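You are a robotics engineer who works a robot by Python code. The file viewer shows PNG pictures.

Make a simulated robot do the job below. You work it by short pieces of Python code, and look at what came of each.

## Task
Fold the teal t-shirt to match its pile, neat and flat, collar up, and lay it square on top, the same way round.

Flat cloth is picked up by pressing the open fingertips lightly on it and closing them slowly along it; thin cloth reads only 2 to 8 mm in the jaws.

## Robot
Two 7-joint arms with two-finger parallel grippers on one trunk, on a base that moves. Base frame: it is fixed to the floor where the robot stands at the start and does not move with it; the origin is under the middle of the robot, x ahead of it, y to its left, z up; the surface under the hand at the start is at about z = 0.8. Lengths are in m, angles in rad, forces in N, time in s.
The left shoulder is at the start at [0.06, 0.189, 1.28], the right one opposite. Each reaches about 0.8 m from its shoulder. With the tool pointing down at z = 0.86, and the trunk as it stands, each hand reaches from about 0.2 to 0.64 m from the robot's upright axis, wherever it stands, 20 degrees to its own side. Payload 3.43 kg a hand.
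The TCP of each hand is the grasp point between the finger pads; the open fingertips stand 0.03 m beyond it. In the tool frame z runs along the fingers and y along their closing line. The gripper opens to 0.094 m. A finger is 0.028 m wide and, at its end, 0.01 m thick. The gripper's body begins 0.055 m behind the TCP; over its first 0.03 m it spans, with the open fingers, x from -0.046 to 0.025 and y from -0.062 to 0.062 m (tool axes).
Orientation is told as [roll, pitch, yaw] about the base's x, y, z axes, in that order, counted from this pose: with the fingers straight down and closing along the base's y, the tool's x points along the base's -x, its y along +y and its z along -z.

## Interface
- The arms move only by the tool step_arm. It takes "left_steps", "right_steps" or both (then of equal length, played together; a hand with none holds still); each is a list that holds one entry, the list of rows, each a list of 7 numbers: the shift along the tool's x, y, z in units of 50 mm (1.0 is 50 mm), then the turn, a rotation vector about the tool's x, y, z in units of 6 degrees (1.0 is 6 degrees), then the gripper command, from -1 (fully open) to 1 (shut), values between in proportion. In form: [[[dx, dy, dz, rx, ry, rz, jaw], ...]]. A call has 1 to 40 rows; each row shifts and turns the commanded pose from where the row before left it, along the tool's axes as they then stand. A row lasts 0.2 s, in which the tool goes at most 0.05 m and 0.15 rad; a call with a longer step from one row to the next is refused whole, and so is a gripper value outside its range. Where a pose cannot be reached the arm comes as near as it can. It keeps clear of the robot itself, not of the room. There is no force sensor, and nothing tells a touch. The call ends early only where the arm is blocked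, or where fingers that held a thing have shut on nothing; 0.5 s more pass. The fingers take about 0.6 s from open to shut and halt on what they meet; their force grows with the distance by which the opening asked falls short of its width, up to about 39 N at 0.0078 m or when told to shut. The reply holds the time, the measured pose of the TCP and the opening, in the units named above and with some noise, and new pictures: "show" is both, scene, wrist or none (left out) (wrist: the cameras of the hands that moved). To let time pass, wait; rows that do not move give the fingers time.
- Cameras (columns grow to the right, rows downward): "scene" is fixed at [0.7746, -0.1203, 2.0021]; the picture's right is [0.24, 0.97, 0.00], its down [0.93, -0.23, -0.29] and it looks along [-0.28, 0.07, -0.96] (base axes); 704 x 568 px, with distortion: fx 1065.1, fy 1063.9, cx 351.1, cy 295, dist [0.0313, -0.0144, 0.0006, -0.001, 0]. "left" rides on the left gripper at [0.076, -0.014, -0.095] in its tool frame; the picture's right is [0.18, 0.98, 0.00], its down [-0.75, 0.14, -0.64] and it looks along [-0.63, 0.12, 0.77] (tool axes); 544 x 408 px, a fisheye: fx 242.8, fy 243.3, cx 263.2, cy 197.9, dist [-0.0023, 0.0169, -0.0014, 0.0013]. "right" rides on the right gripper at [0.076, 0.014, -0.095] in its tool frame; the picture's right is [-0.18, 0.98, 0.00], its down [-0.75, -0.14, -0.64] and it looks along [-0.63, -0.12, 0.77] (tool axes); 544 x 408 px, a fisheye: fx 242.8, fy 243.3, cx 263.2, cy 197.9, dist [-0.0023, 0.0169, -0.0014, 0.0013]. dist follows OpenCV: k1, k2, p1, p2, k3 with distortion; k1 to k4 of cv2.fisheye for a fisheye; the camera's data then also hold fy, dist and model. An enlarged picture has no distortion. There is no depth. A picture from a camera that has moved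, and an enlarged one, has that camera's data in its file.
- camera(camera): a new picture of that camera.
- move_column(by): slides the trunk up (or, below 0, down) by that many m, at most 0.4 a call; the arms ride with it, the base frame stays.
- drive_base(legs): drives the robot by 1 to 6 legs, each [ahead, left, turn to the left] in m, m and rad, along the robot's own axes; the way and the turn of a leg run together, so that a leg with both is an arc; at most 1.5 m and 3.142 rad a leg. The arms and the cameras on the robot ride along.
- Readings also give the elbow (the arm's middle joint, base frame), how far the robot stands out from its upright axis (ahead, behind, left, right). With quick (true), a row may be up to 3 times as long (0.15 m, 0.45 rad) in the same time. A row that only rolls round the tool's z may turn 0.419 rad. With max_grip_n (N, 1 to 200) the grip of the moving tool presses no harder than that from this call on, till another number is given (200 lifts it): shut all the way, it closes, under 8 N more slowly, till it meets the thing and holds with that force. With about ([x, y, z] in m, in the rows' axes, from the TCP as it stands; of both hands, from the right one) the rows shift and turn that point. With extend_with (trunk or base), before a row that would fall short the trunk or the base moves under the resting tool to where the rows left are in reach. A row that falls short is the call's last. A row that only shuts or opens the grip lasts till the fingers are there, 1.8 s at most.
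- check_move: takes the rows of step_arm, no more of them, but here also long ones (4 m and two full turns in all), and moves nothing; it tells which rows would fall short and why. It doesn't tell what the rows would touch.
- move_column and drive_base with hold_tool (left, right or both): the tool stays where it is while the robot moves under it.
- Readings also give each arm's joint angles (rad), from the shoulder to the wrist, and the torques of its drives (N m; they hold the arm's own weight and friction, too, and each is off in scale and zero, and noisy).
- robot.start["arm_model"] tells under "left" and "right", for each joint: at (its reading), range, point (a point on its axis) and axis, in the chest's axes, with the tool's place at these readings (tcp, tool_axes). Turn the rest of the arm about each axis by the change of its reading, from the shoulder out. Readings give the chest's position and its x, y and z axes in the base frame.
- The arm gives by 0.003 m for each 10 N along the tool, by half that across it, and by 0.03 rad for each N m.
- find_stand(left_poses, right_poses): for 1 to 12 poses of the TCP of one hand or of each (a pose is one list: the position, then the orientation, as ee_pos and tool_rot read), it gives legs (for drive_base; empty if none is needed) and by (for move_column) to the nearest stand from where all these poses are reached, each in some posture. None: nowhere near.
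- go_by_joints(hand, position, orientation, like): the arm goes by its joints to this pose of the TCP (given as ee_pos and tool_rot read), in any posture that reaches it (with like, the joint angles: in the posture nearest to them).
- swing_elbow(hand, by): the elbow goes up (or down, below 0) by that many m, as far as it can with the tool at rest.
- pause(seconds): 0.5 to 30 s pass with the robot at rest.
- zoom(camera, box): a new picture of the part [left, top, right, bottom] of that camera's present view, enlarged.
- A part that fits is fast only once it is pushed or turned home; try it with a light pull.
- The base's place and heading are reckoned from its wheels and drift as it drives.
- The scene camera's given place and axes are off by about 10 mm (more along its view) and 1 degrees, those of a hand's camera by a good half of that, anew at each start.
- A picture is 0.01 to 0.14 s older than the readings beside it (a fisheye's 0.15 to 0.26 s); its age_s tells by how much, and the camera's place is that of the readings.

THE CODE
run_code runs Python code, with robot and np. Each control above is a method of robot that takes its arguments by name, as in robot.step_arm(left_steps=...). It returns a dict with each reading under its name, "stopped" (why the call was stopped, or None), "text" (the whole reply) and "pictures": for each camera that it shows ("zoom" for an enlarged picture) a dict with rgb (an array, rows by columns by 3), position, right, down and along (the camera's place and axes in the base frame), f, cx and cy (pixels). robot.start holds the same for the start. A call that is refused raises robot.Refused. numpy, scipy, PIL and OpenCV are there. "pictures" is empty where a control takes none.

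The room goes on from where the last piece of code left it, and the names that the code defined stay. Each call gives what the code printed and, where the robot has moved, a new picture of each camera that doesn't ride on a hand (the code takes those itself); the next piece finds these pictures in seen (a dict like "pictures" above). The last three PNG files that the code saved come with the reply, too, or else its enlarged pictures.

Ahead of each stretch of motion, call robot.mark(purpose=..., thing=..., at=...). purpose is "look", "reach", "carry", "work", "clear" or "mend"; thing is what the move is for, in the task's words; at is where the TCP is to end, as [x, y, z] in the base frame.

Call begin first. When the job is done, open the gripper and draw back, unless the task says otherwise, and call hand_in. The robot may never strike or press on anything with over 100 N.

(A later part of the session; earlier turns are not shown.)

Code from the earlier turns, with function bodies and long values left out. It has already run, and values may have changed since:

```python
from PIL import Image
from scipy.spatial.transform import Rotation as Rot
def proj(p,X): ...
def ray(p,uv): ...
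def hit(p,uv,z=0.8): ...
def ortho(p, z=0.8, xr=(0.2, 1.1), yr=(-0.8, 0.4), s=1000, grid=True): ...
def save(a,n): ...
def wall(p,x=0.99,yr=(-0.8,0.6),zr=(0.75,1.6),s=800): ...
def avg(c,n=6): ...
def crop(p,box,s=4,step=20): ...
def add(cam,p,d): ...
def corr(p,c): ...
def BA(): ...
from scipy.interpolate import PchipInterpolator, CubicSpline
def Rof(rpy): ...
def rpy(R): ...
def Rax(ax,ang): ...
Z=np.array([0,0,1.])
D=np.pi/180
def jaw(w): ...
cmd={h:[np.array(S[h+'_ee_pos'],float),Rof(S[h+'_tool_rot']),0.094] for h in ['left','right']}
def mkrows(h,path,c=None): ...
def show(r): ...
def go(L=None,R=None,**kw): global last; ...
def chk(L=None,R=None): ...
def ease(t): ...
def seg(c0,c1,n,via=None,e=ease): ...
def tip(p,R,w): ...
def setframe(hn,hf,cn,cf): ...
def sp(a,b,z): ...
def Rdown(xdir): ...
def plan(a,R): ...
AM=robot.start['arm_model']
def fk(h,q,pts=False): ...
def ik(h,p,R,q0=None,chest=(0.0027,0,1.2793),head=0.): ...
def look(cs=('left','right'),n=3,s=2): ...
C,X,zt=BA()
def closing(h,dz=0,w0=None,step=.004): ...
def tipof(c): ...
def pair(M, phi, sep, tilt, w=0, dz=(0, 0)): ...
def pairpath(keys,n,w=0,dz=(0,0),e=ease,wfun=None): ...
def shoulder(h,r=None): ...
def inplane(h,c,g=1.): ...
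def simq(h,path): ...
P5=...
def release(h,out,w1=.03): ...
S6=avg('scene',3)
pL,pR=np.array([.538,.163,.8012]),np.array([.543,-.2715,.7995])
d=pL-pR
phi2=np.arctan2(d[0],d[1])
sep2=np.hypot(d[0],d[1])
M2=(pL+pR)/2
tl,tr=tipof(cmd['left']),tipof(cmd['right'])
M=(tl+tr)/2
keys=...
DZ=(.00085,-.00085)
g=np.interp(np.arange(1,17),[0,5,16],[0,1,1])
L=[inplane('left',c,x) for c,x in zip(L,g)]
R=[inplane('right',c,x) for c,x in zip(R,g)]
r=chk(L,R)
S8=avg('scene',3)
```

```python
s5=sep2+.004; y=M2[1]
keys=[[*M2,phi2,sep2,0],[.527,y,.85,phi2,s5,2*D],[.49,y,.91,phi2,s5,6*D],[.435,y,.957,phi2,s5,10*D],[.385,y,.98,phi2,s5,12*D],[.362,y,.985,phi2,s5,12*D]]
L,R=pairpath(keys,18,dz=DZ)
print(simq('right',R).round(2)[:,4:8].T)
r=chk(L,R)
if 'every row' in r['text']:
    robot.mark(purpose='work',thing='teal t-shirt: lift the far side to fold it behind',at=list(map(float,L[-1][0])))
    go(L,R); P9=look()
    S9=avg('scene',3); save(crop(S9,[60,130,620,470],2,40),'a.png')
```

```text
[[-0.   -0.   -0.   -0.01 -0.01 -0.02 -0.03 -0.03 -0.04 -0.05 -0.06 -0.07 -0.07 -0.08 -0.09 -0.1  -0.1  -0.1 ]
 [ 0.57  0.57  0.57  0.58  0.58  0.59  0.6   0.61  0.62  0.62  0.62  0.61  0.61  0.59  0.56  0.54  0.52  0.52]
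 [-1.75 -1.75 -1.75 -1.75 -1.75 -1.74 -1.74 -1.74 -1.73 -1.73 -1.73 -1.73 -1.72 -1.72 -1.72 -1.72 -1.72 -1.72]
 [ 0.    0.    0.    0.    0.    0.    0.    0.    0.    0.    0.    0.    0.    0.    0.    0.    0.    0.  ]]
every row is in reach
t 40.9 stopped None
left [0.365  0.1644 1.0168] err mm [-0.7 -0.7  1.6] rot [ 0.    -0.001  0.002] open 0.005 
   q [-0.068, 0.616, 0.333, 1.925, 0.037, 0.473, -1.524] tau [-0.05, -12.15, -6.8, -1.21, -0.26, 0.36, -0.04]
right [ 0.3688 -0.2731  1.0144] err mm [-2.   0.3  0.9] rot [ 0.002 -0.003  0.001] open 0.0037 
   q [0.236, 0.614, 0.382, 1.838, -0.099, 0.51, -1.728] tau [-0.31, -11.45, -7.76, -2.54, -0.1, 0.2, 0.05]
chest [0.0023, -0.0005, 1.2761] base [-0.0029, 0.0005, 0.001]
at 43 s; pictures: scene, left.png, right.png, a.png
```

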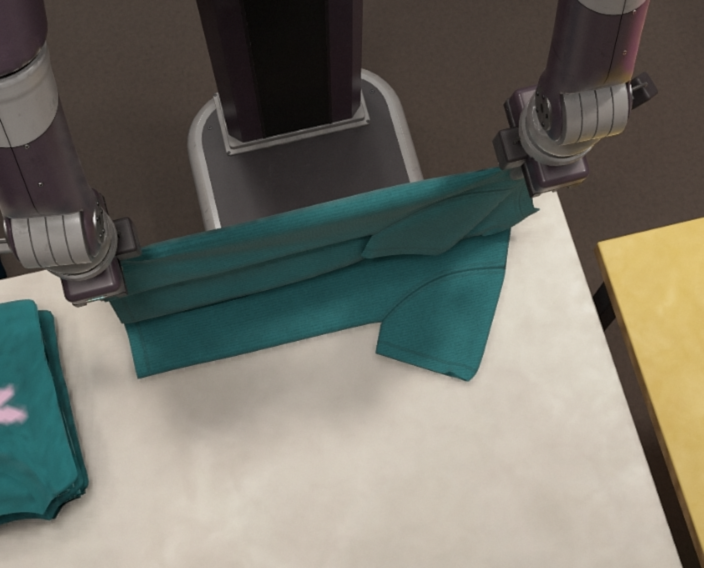

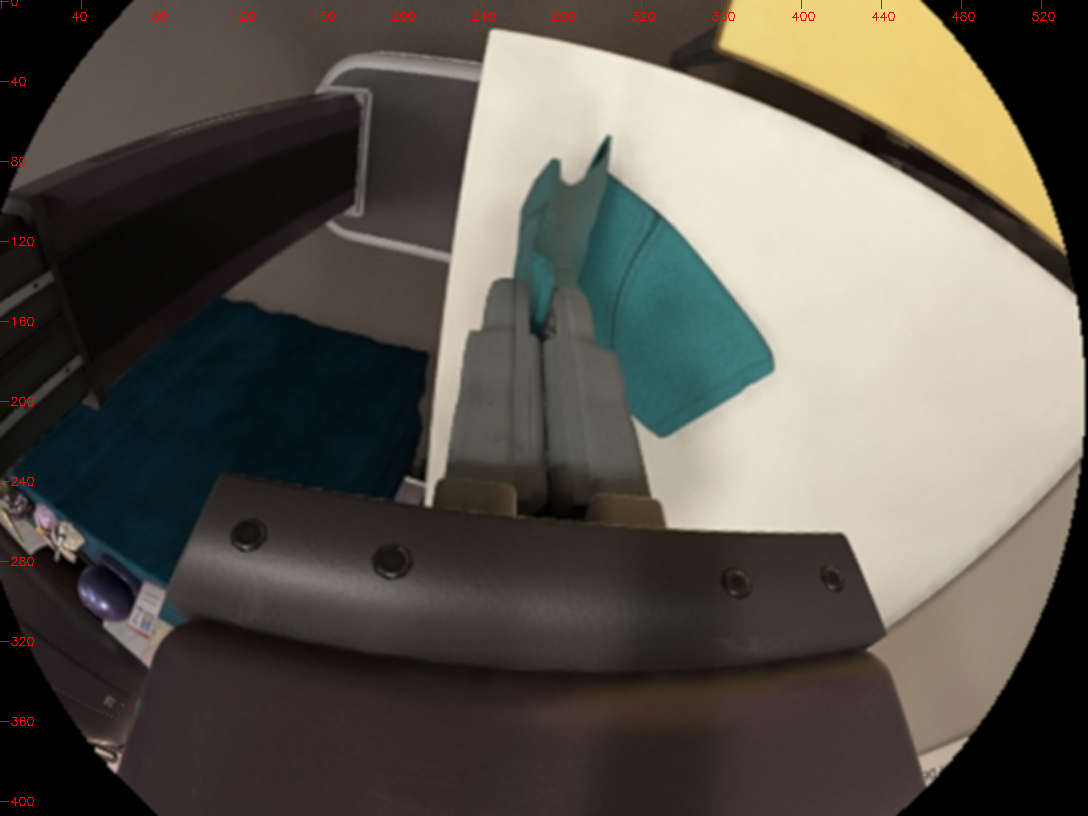

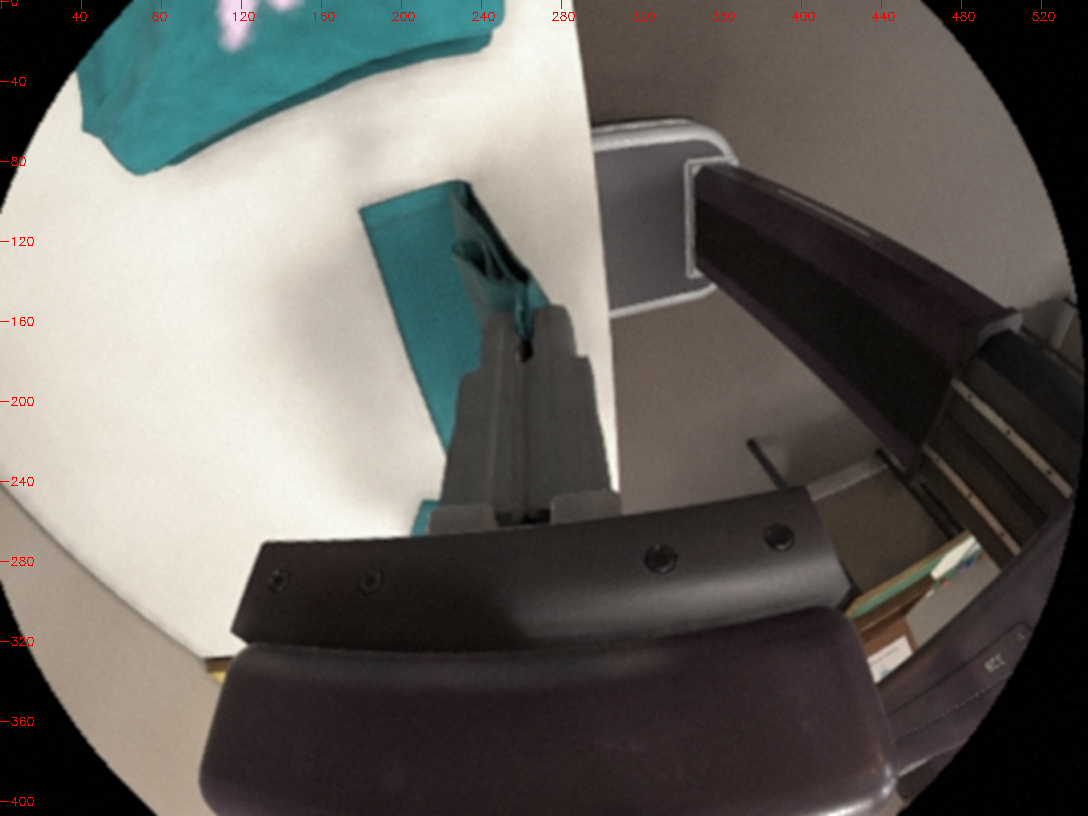

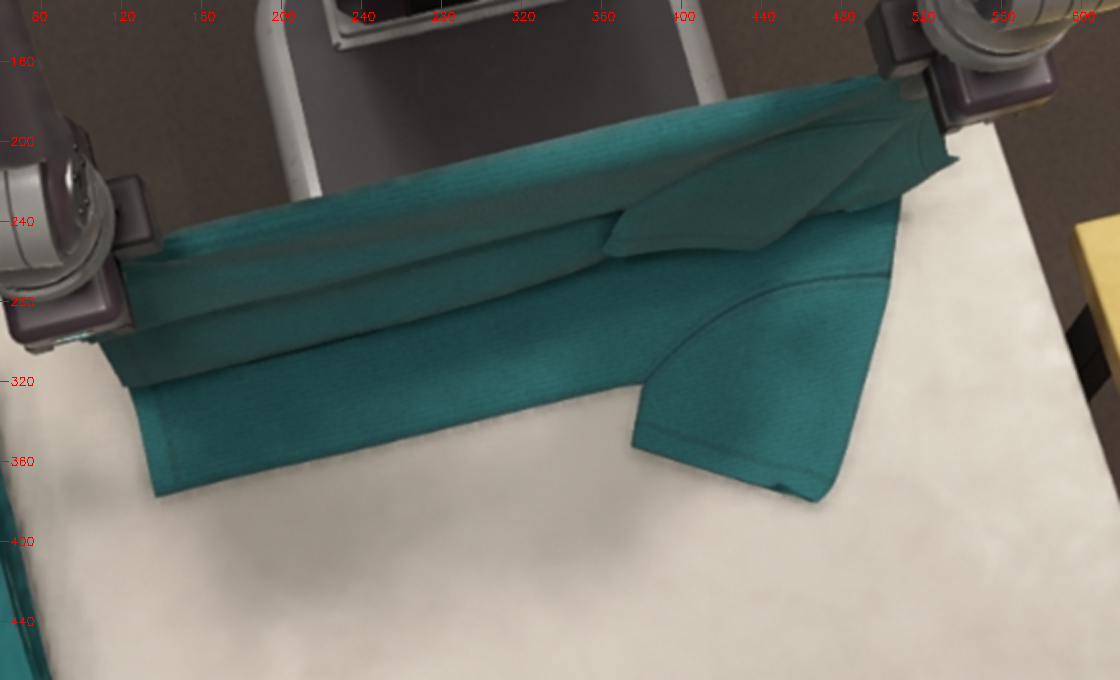

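```python
q=corr(S9,C['scene'])
for n,uv in dict(flap_hem=(137.5,377),armpit=(380,321),slv_low=(375.5,352),slv_tip=(468,380),shoulder=(504,266)).items(): print(n,hit(q,uv,.803))
for z in [.81,.82,.83,.84]: print('far sleeve tip',hit(q,(440,254),z), 'low corner',hit(q,(362,256),z+.06))
r=robot.zoom(camera='scene',box=[340,150,560,390]); save(r['pictures']['zoom']['rgb'],'z.png')
save(crop(P9['right'],[160,60,320,200],6),'b.png'); save(crop(P9['left'],[230,50,400,230],5),'c.png')
```

```text
flap_hem [ 0.4355 -0.2907  0.803 ]
armpit [ 0.4371 -0.0029  0.803 ]
slv_low [ 0.4722 -0.0172  0.803 ]
slv_tip [0.53   0.0782 0.803 ]
shoulder [0.406  0.1576 0.803 ]
far sleeve tip [0.3754 0.0863 0.81  ] low corner [ 0.3766 -0.0102  0.87  ]
far sleeve tip [0.3788 0.0846 0.82  ] low corner [ 0.3801 -0.0112  0.88  ]
far sleeve tip [0.3821 0.0829 0.83  ] low corner [ 0.3836 -0.0122  0.89  ]
far sleeve tip [0.3854 0.0811 0.84  ] low corner [ 0.387  -0.0131  0.9   ]
at 43 s; pictures: z.png, b.png, c.png
```

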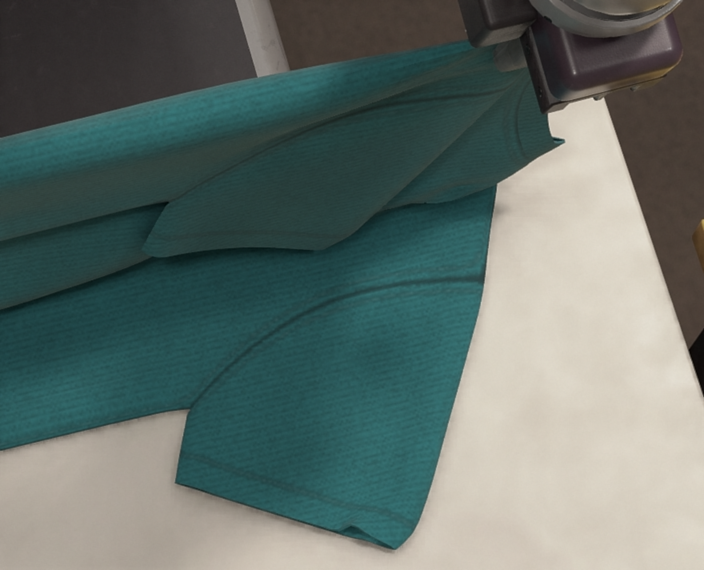

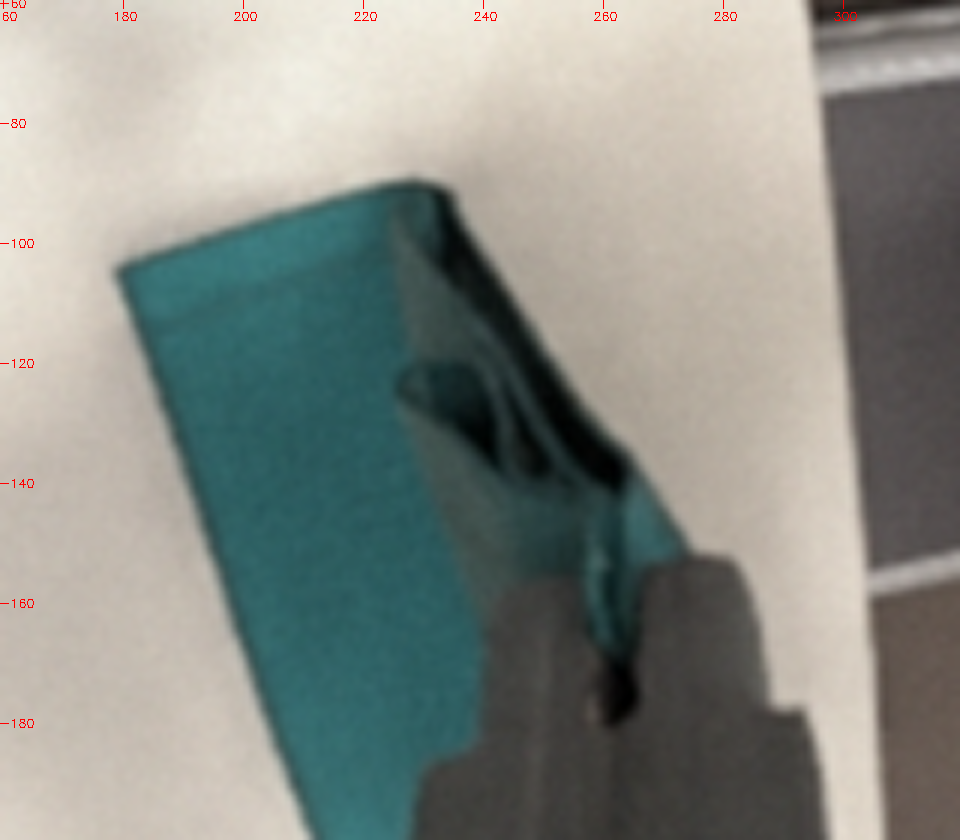

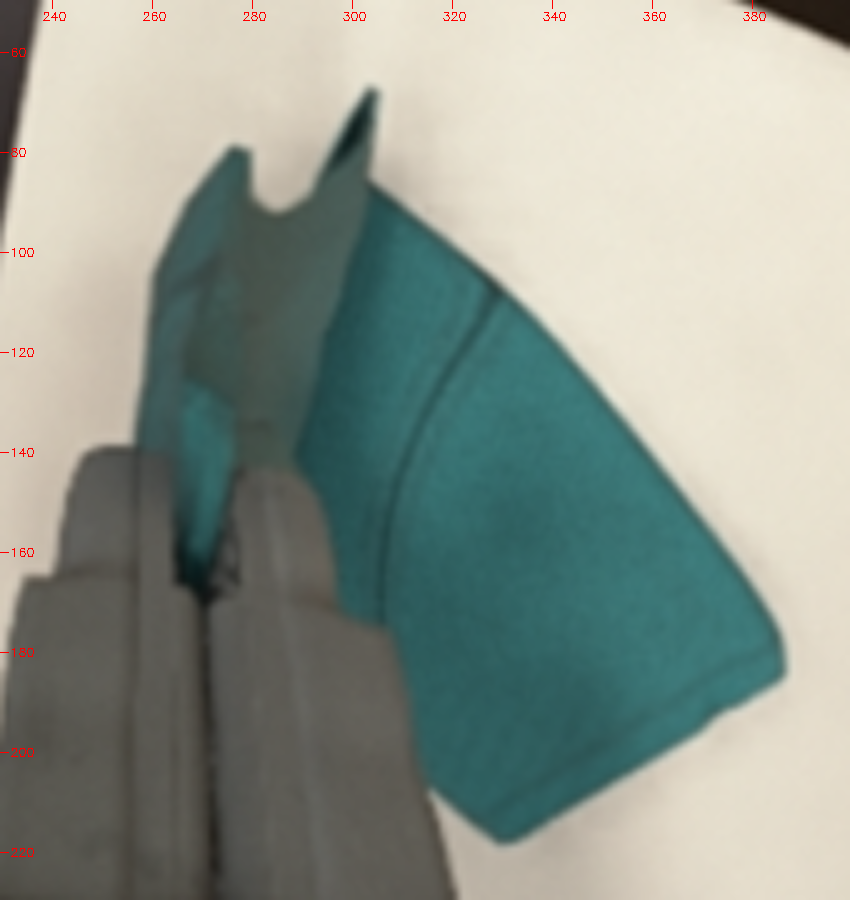

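```python
pts=[(.358,.979,12),(.359,.973,12),(.372,.968,12),(.388,.958,12),(.403,.941,12),(.417,.921,12),(.431,.901,12),(.444,.884,12),(.458,.871,12),(.473,.861,11.5),(.488,.851,11),(.502,.841,10),(.514,.831,9),(.523,.823,8.5),(.530,.818,8),(.534,.816,8)]
LR=[pair([x,M2[1],z],phi2,s5,t*D,0,DZ) for x,z,t in pts]; L=[a for a,b in LR]; R=[b for a,b in LR]
print(simq('right',R).round(3)[:,4:8].T)
r=chk(L,R)
if 'every row' in r['text']:
    robot.mark(purpose='work',thing='teal t-shirt: lay the far side and sleeve in behind',at=list(map(float,L[-1][0])))
    go(L,R); P10=look()
    S10=avg('scene',3); save(ortho(corr(S10,C['scene']),z=.81,xr=(.28,.68),yr=(-.4,.25),s=2000),'a.png')
```

```text
[[-0.108 -0.109 -0.101 -0.093 -0.087 -0.083 -0.078 -0.073 -0.067 -0.06  -0.054 -0.047 -0.041 -0.037 -0.034 -0.033]
 [ 0.498  0.488  0.514  0.541  0.557  0.571  0.591  0.618  0.656  0.689  0.727  0.75   0.768  0.795  0.815  0.838]
 [-1.718 -1.715 -1.716 -1.715 -1.713 -1.711 -1.709 -1.709 -1.709 -1.712 -1.713 -1.716 -1.719 -1.721 -1.722 -1.722]
 [ 0.     0.     0.     0.     0.     0.     0.     0.     0.     0.     0.     0.     0.     0.     0.     0.   ]]
every row is in reach
t 46.5 stopped None
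left [0.5346 0.1645 0.8484] err mm [-1.1 -0.5  1.8] rot [-0.002  0.     0.002] open 0.005 
   q [-0.045, 1.482, 0.099, 0.948, 0.016, 0.75, -1.524] tau [0.18, -18.0, -8.57, -2.86, -0.21, 0.06, -0.18]
right [ 0.5397 -0.2733  0.8455] err mm [-1.   0.2  0.6] rot [-0.006 -0.001  0.001] open 0.0037 
   q [0.162, 1.529, 0.099, 0.836, -0.04, 0.812, -1.716] tau [-0.2, -17.67, -9.42, -3.53, -0.1, -0.1, 0.04]
chest [0.0038, -0.0005, 1.2764] base [-0.0029, 0.0005, 0.001]
at 47 s; pictures: scene, left.png, right.png, a.png
```

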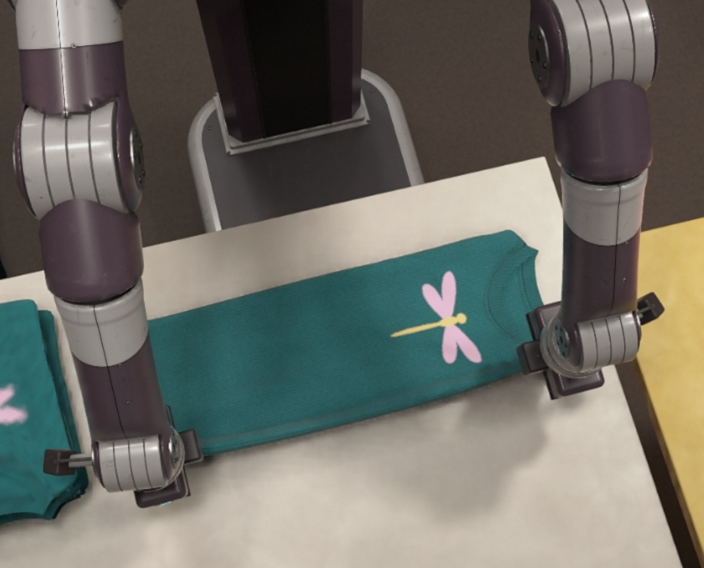

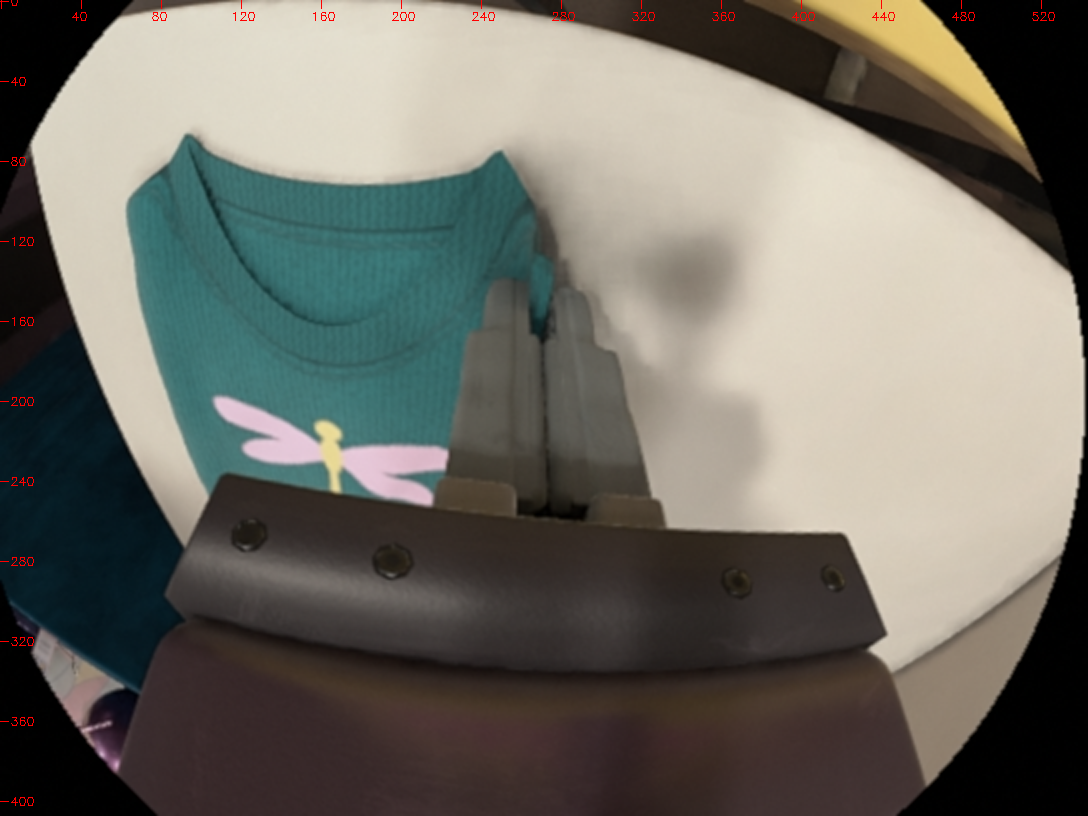

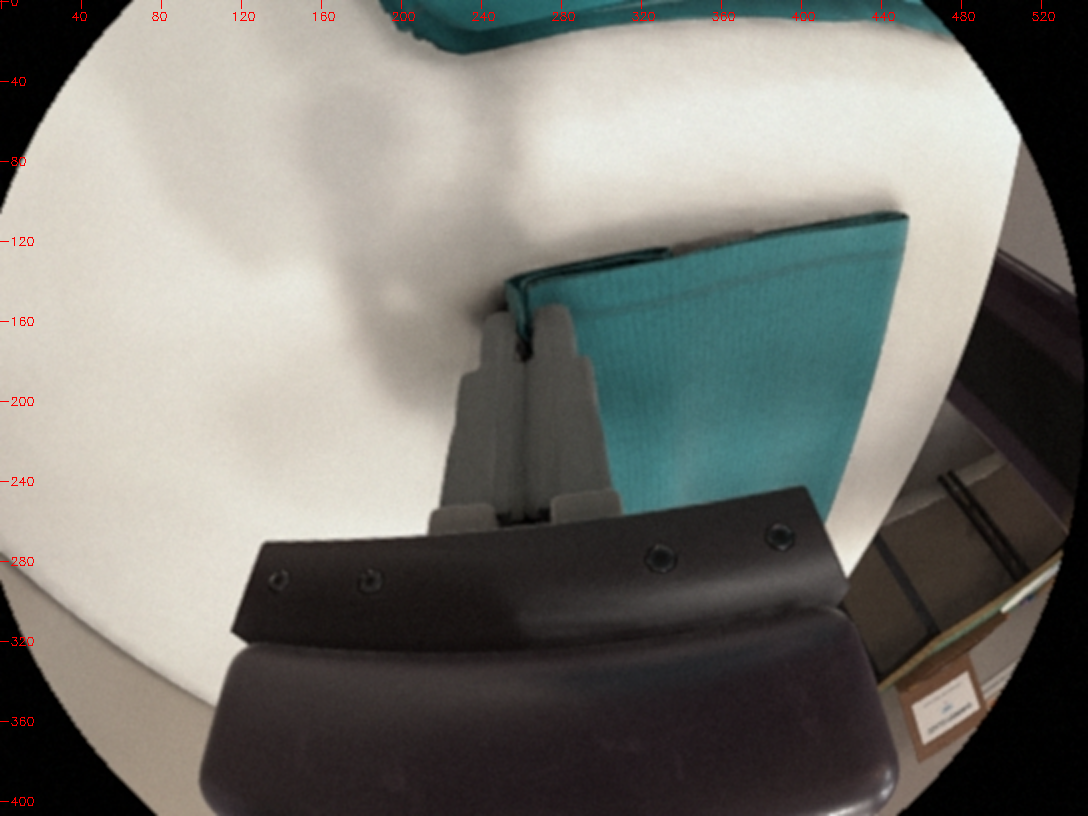

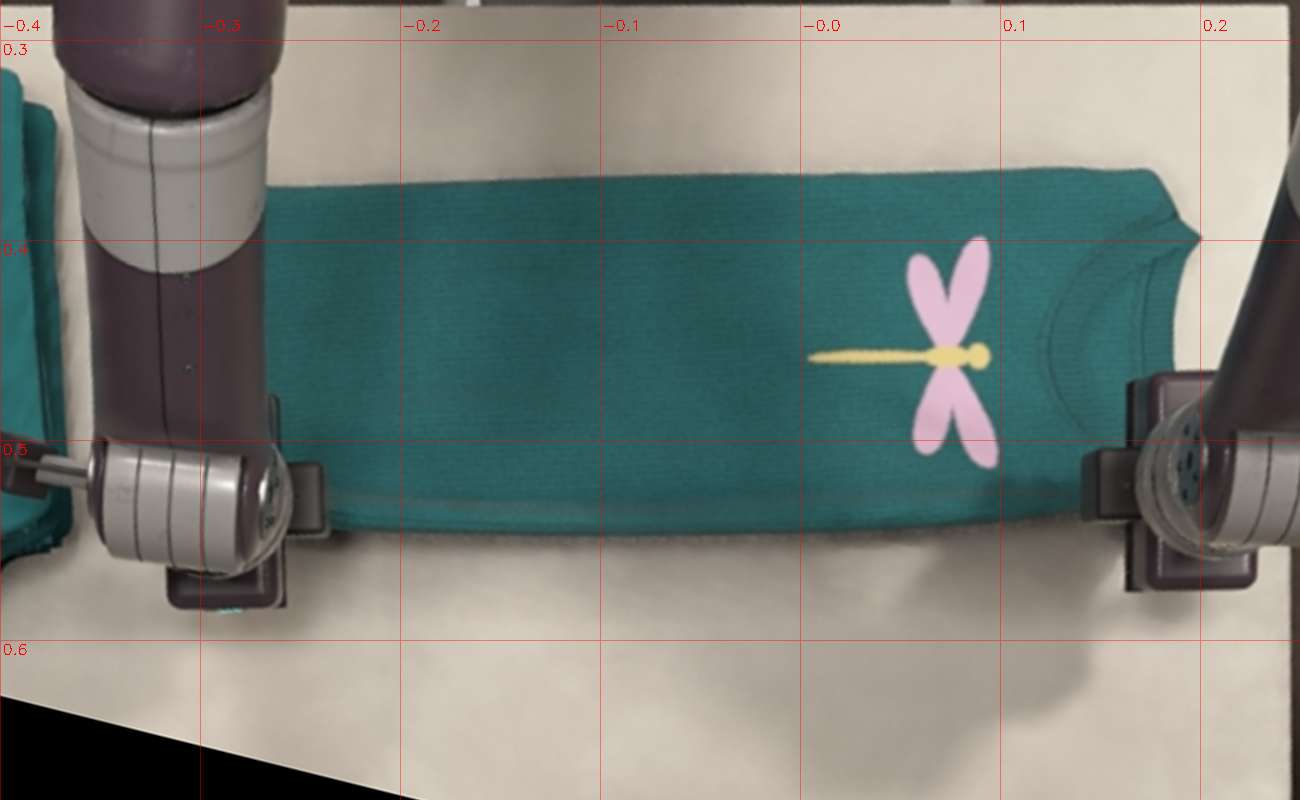

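```python
pts=[(.539,.816,7.5,.018),(.547,.817,6,.034),(.554,.820,4,.042),(.561,.828,2,.046),(.564,.842,0,.046),(.563,.86,0,.046)]
LR=[pair([x,M2[1],z],phi2,s5,t*D,w,DZ) for x,z,t,w in pts]; L=[a for a,b in LR]; R=[b for a,b in LR]
r=chk(L,R)
if 'every row' in r['text']:
    robot.mark(purpose='clear',thing='teal t-shirt: let go of the far fold',at=list(map(float,L[-1][0])))
    go(L,R); P11=look()
    S11=avg('scene',3); save(ortho(corr(S11,C['scene']),z=.81,xr=(.28,.68),yr=(-.4,.25),s=2000),'a.png')
```

```text
every row is in reach
t 48.3 stopped None
left [0.559  0.1653 0.892 ] err mm [-1.5  0.3  1.1] rot [-0.002  0.002  0.   ] open 0.046 
   q [-0.047, 1.307, 0.148, 1.082, 0.002, 0.604, -1.515] tau [-0.67, -17.77, -8.9, -3.53, -0.22, -0.07, -0.05]
right [ 0.5642 -0.2736  0.8905] err mm [-1.3 -0.1  1.3] rot [ 0.    -0.002  0.001] open 0.0457 
   q [0.168, 1.339, 0.162, 0.983, 0.0, 0.654, -1.751] tau [-0.27, -16.81, -10.0, -4.06, 0.05, -0.14, 0.02]
chest [0.0034, -0.0005, 1.2763] base [-0.0029, 0.0005, 0.001]
at 48 s; pictures: scene, left.png, right.png, a.png
```

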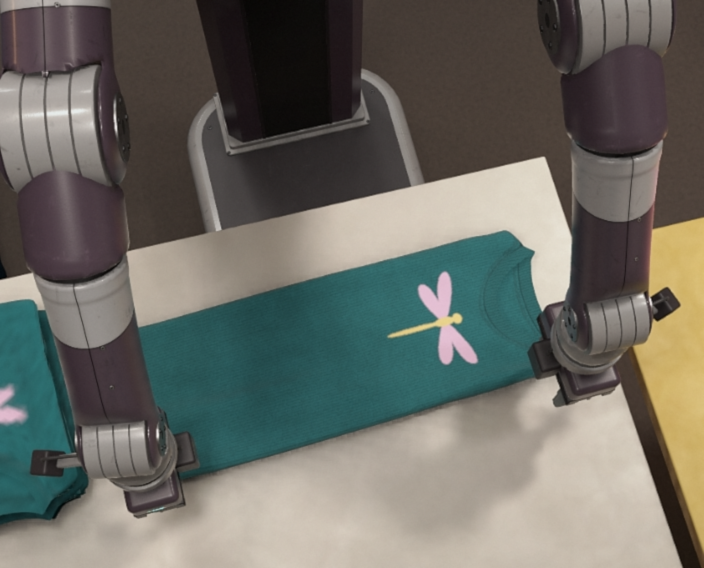

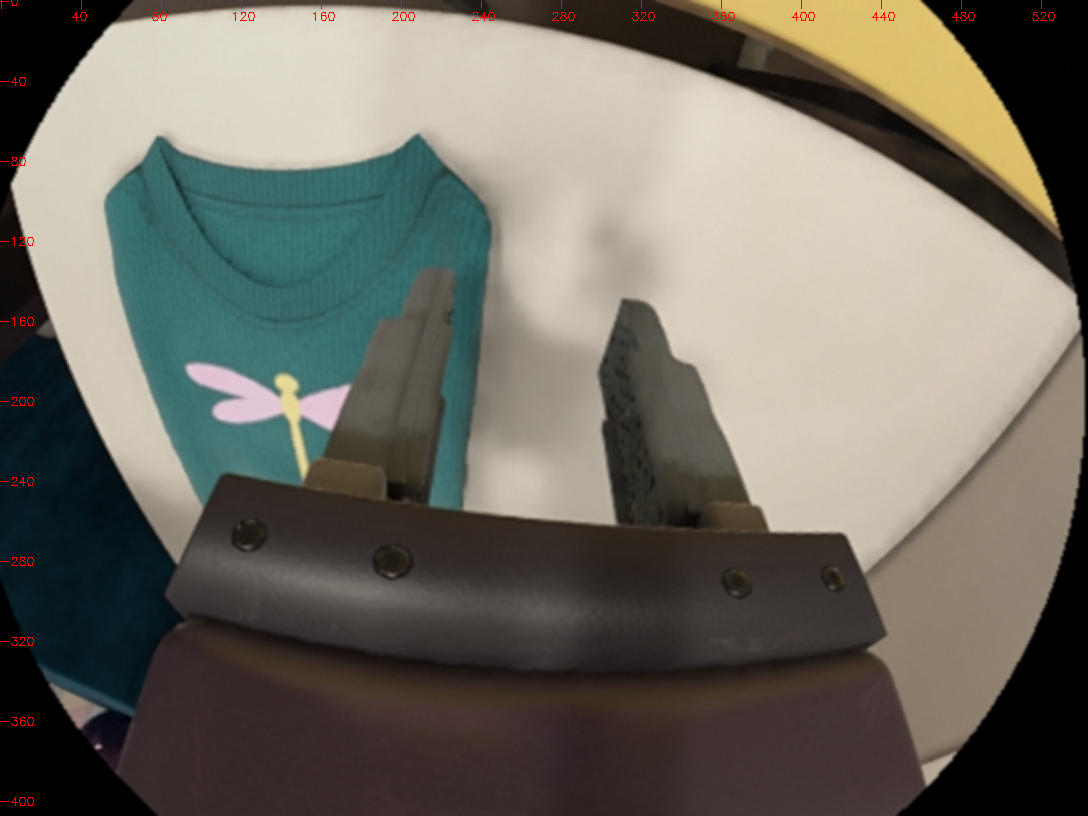

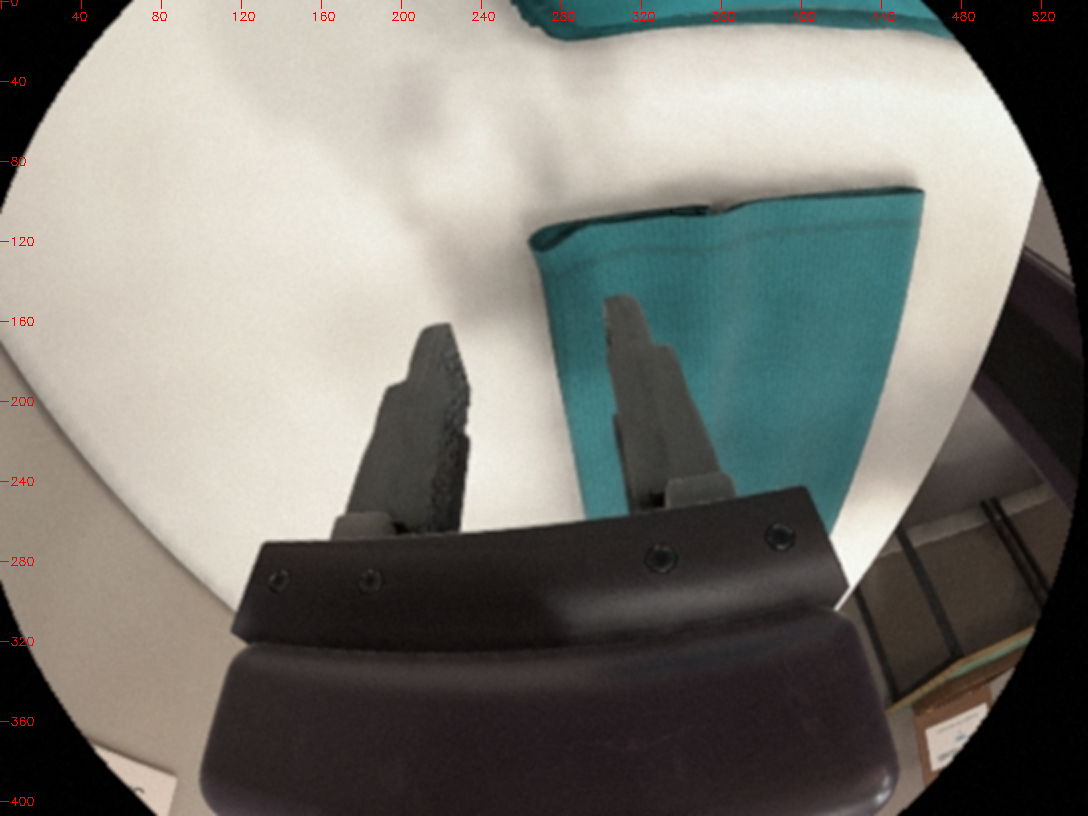

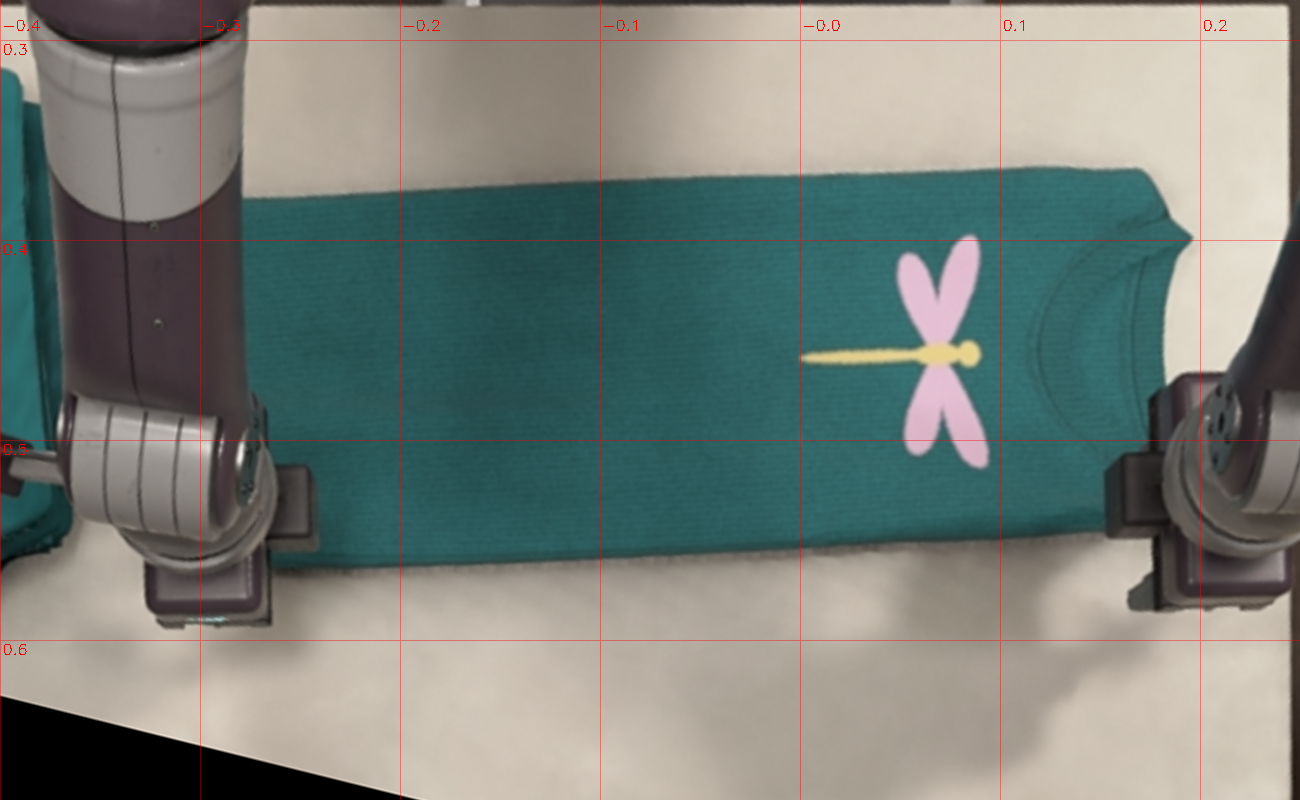

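```python
save(ortho(corr(P11['right'],C['right']),z=.808,xr=(.33,.63),yr=(-.4,-.1),s=2000),'b.png')
save(ortho(corr(P11['left'],C['left']),z=.81,xr=(.33,.63),yr=(-.05,.25),s=2000),'c.png')
a=np.hstack([np.array(Image.open('b.png'))[:600,:600],np.array(Image.open('c.png'))[:600,:600]]); save(a,'a.png')
save(crop(P5['right'],[40,0,320,110],4),'b.png')
z=crop(S6,[0,440,110,535],8); z=np.clip((z/255.)**.6*255,0,255).astype(np.uint8); save(z,'c.png')
```

```text
at 48 s; pictures: a.png, b.png, c.png
```

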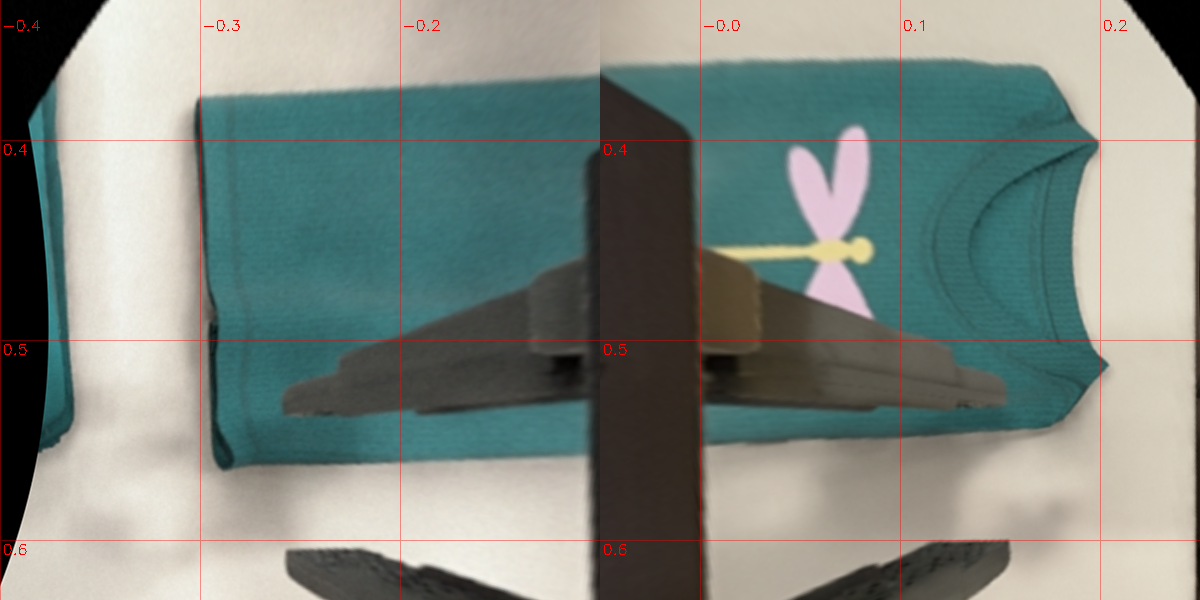

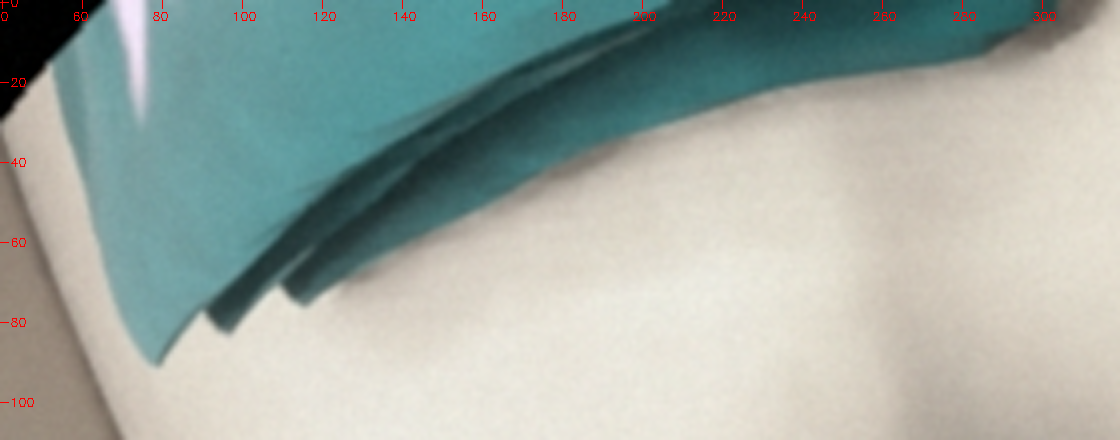

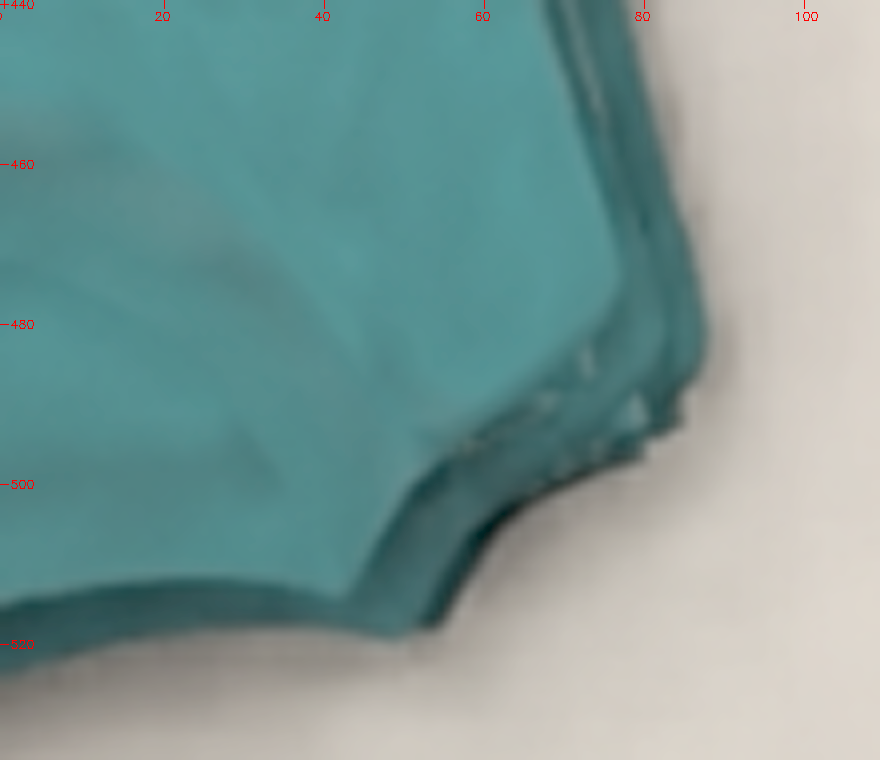

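```python
phi3=-91.75*D; sep3=.150; M3=np.array([.4632,-.056,.8026]); W3=.054
tL,tR=pair(M3,phi3,sep3,0,W3,DZ); print(tL[0],tR[0],rpy(tL[1])/D,rpy(tR[1])/D)
def approach(c0,c1,n,ztop,ndown=5):
    # arc over at height, turn on the way, then come straight down
    out=[]; rv=Rot.from_matrix(c1[1]@c0[1].T).as_rotvec()
    for i in range(1,n+1):
        t=i/n; s=ease(min(1,t*n/(n-ndown+2)))
        z=float(PchipInterpolator([0,.3,.55,1-2/n,1],[c0[0][2],ztop,ztop,c1[0][2]+.008,c1[0][2]])(t))
        p=c0[0]+(c1[0]-c0[0])*s; p=np.array([p[0],p[1],z])
        out.append((p,Rot.from_rotvec(rv*s).as_matrix()@c0[1],c0[2]+(c1[2]-c0[2])*min(1,2*t)))
    return out
L=approach(cmd['left'],tL,20,.895); R=approach(cmd['right'],tR,20,.895)
qL,qR=simq('left',L),simq('right',R); print(qL[-1],qR[-1],qR[:,7].max())
def links(h,q):
    P_,Q,J=fk(h,q,True); return np.array([j[0] for j in J[1:]]+[P_])+last['chest position']
def dense(a): return np.vstack([np.linspace(a[i],a[i+1],12) for i in range(len(a)-1)])
def gap(qa,qb):
    a,b=dense(links('left',qa)),dense(links('right',qb)); d=np.linalg.norm(a[:,None]-b[None],axis=2); i,j=np.unravel_index(d.argmin(),d.shape); return d.min(),a[i],b[j]
print(gap(qL[-1],qR[-1])); print(links('left',qL[-1]),links('right',qR[-1]))
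r=chk(L,R)
```

```text
[ 0.3882 -0.0583  0.8335] [ 0.5382 -0.0537  0.8317] [0.   0.   1.75] [   0.      0.   -178.25]
[-0.6475  1.2475  0.3314  1.3123  0.0046  0.2518  0.6724  0.    ] [-0.2761  1.5026  0.1574  0.8785  0.0008  0.6048 -2.8958  0.    ] 5.537639863874874e-08
(np.float64(0.074362079941778), array([ 0.3515, -0.0313,  1.2165]), array([ 0.3763, -0.1   ,  1.2301]))
[[ 0.061   0.1883  1.2768]
 [ 0.181   0.0975  1.3275]
 [ 0.3075  0.0019  1.2918]
 [ 0.3515 -0.0313  1.2165]
 [ 0.3882 -0.0587  1.0385]
 [ 0.3882 -0.0587  0.9685]
 [ 0.3882 -0.0587  0.8335]] [[ 0.061  -0.1893  1.2768]
 [ 0.2134 -0.1461  1.288 ]
 [ 0.3627 -0.1039  1.2395]
 [ 0.4374 -0.0827  1.1881]
 [ 0.5381 -0.0543  1.0368]
 [ 0.5381 -0.0543  0.9668]
 [ 0.5381 -0.0542  0.8318]]
every row is in reach
at 48 s; pictures: scene
```

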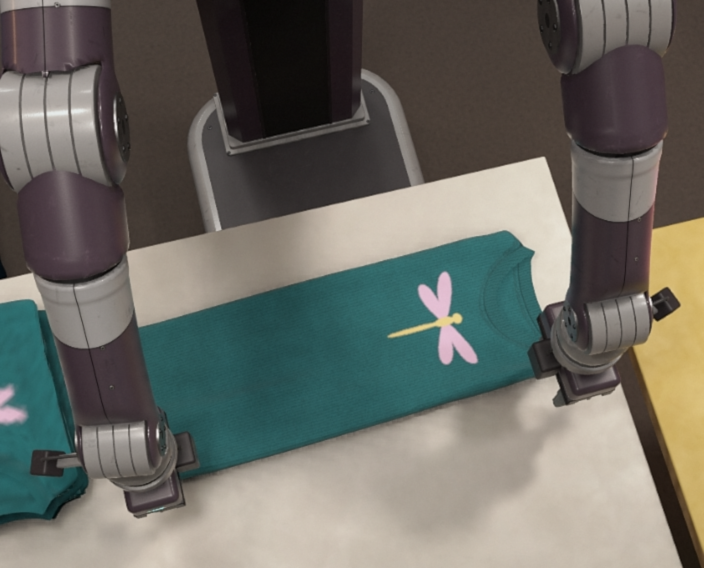

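```python
for s_ in [.15,.12,.09,.03]:
    a_,b_=pair(M3+[(.15-s_)/2,0,0],phi3,s_,0,W3,DZ)
    print(s_,end=' '); chk(approach(cmd['left'],a_,20,.895),approach(cmd['right'],b_,20,.895))
def state(base,cl,cr,ql,qr,cz=1.2763):
    ch=np.array([base[0]+.005,base[1],cz]); out=[]
    for h,c,q in [('left',cl,ql),('right',cr,qr)]:
        q,e=ik(h,c[0],c[1],q,chest=ch,head=base[2]); P_,Q,J=fk(h,q,True)
        out.append((q,e,np.array([j[0] for j in J[1:]]+[P_])@Rax(Z,base[2]).T+ch))
    d=np.linalg.norm(dense(out[0][2])[:,None]-dense(out[1][2])[None],axis=2).min()
    return d,out
for base in [(0,0,0),(0,-.1,.2),(0,-.18,.35),(0,-.2,.5),(0,-.25,.6),(.03,-.12,0),(.03,-.2,.3)]:
    d,o=state(base,tL,tR,qL[-1,:7],qR[-1,:7]); print(base,round(d,3),o[0][0].round(2),o[1][0].round(2),round(o[0][1],4),round(o[1][1],4))
for j3 in [.8,1.2,1.55]:
    q=qL[-1,:7].copy(); q[2]=j3; q[1]-= (j3-.33)*.45; q[3]-=(j3-.33)*.7
    d,o=state((0,0,0),tL,tR,q,qR[-1,:7]); print(j3,round(d,3),o[0][0].round(2),o[0][2][2])
print(last['left_elbow'],last['right_elbow'],links('left',last['left_joint angles']))
```

```text
0.15 every row is in reach
0.12 every row is in reach
0.09 every row is in reach
0.03 every row is in reach
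(0, 0, 0) 0.074 [-0.65  1.24  0.33  1.32  0.    0.25  0.68] [-0.28  1.5   0.16  0.89  0.    0.6  -2.9 ] 0.0 0.0
(0, -0.1, 0.2) 0.091 [-0.6   1.22  0.36  1.36  0.01  0.2   0.43] [-0.26  1.48  0.17  0.91  0.    0.58 -2.71] 0.0 0.0
(0, -0.18, 0.35) 0.106 [-0.54  1.23  0.35  1.34  0.    0.22  0.22] [-0.25  1.53  0.13  0.84  0.    0.64 -2.57] 0.0 0.0
(0, -0.2, 0.5) 0.124 [-0.62  1.29  0.3   1.25  0.    0.31  0.15] [-0.13  1.45  0.2   0.94  0.    0.55 -2.54] 0.0 0.0
(0, -0.25, 0.6) 0.132 [-0.59  1.33  0.26  1.19  0.    0.37  0.02] [-0.1   1.5   0.16  0.88  0.    0.6  -2.47] 0.0 0.0
(0.03, -0.12, 0) 0.066 [-0.41  1.09  0.52  1.58 -0.02 -0.04  0.46] [-0.52  1.59  0.09  0.76  0.    0.7  -2.65] 0.0 0.0
(0.03, -0.2, 0.3) 0.098 [-0.46  1.15  0.44  1.48  0.01  0.08  0.18] [-0.37  1.52  0.14  0.85  0.    0.62 -2.5 ] 0.0 0.0
0.8 0.09 [-0.65  1.06  0.76  0.97  0.    0.35  0.68] [0.2883 0.0172 1.2807]
1.2 0.108 [-0.65  0.97  1.07  0.65  0.    0.46  0.68] [0.2675 0.0331 1.2652]
1.55 0.122 [-0.65  0.94  1.26  0.38  0.    0.56  0.68] [0.2504 0.0461 1.2492]
[0.3749, 0.1741, 1.3022] [0.371, -0.2409, 1.29] [[0.061  0.1883 1.2768]
 [0.214  0.1812 1.3185]
 [0.3756 0.1735 1.3027]
 [0.4534 0.1699 1.2513]
 [0.558  0.165  1.1002]
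 [0.5582 0.1649 1.0302]
 [0.5586 0.1647 0.8952]]
at 48 s; pictures: scene
```

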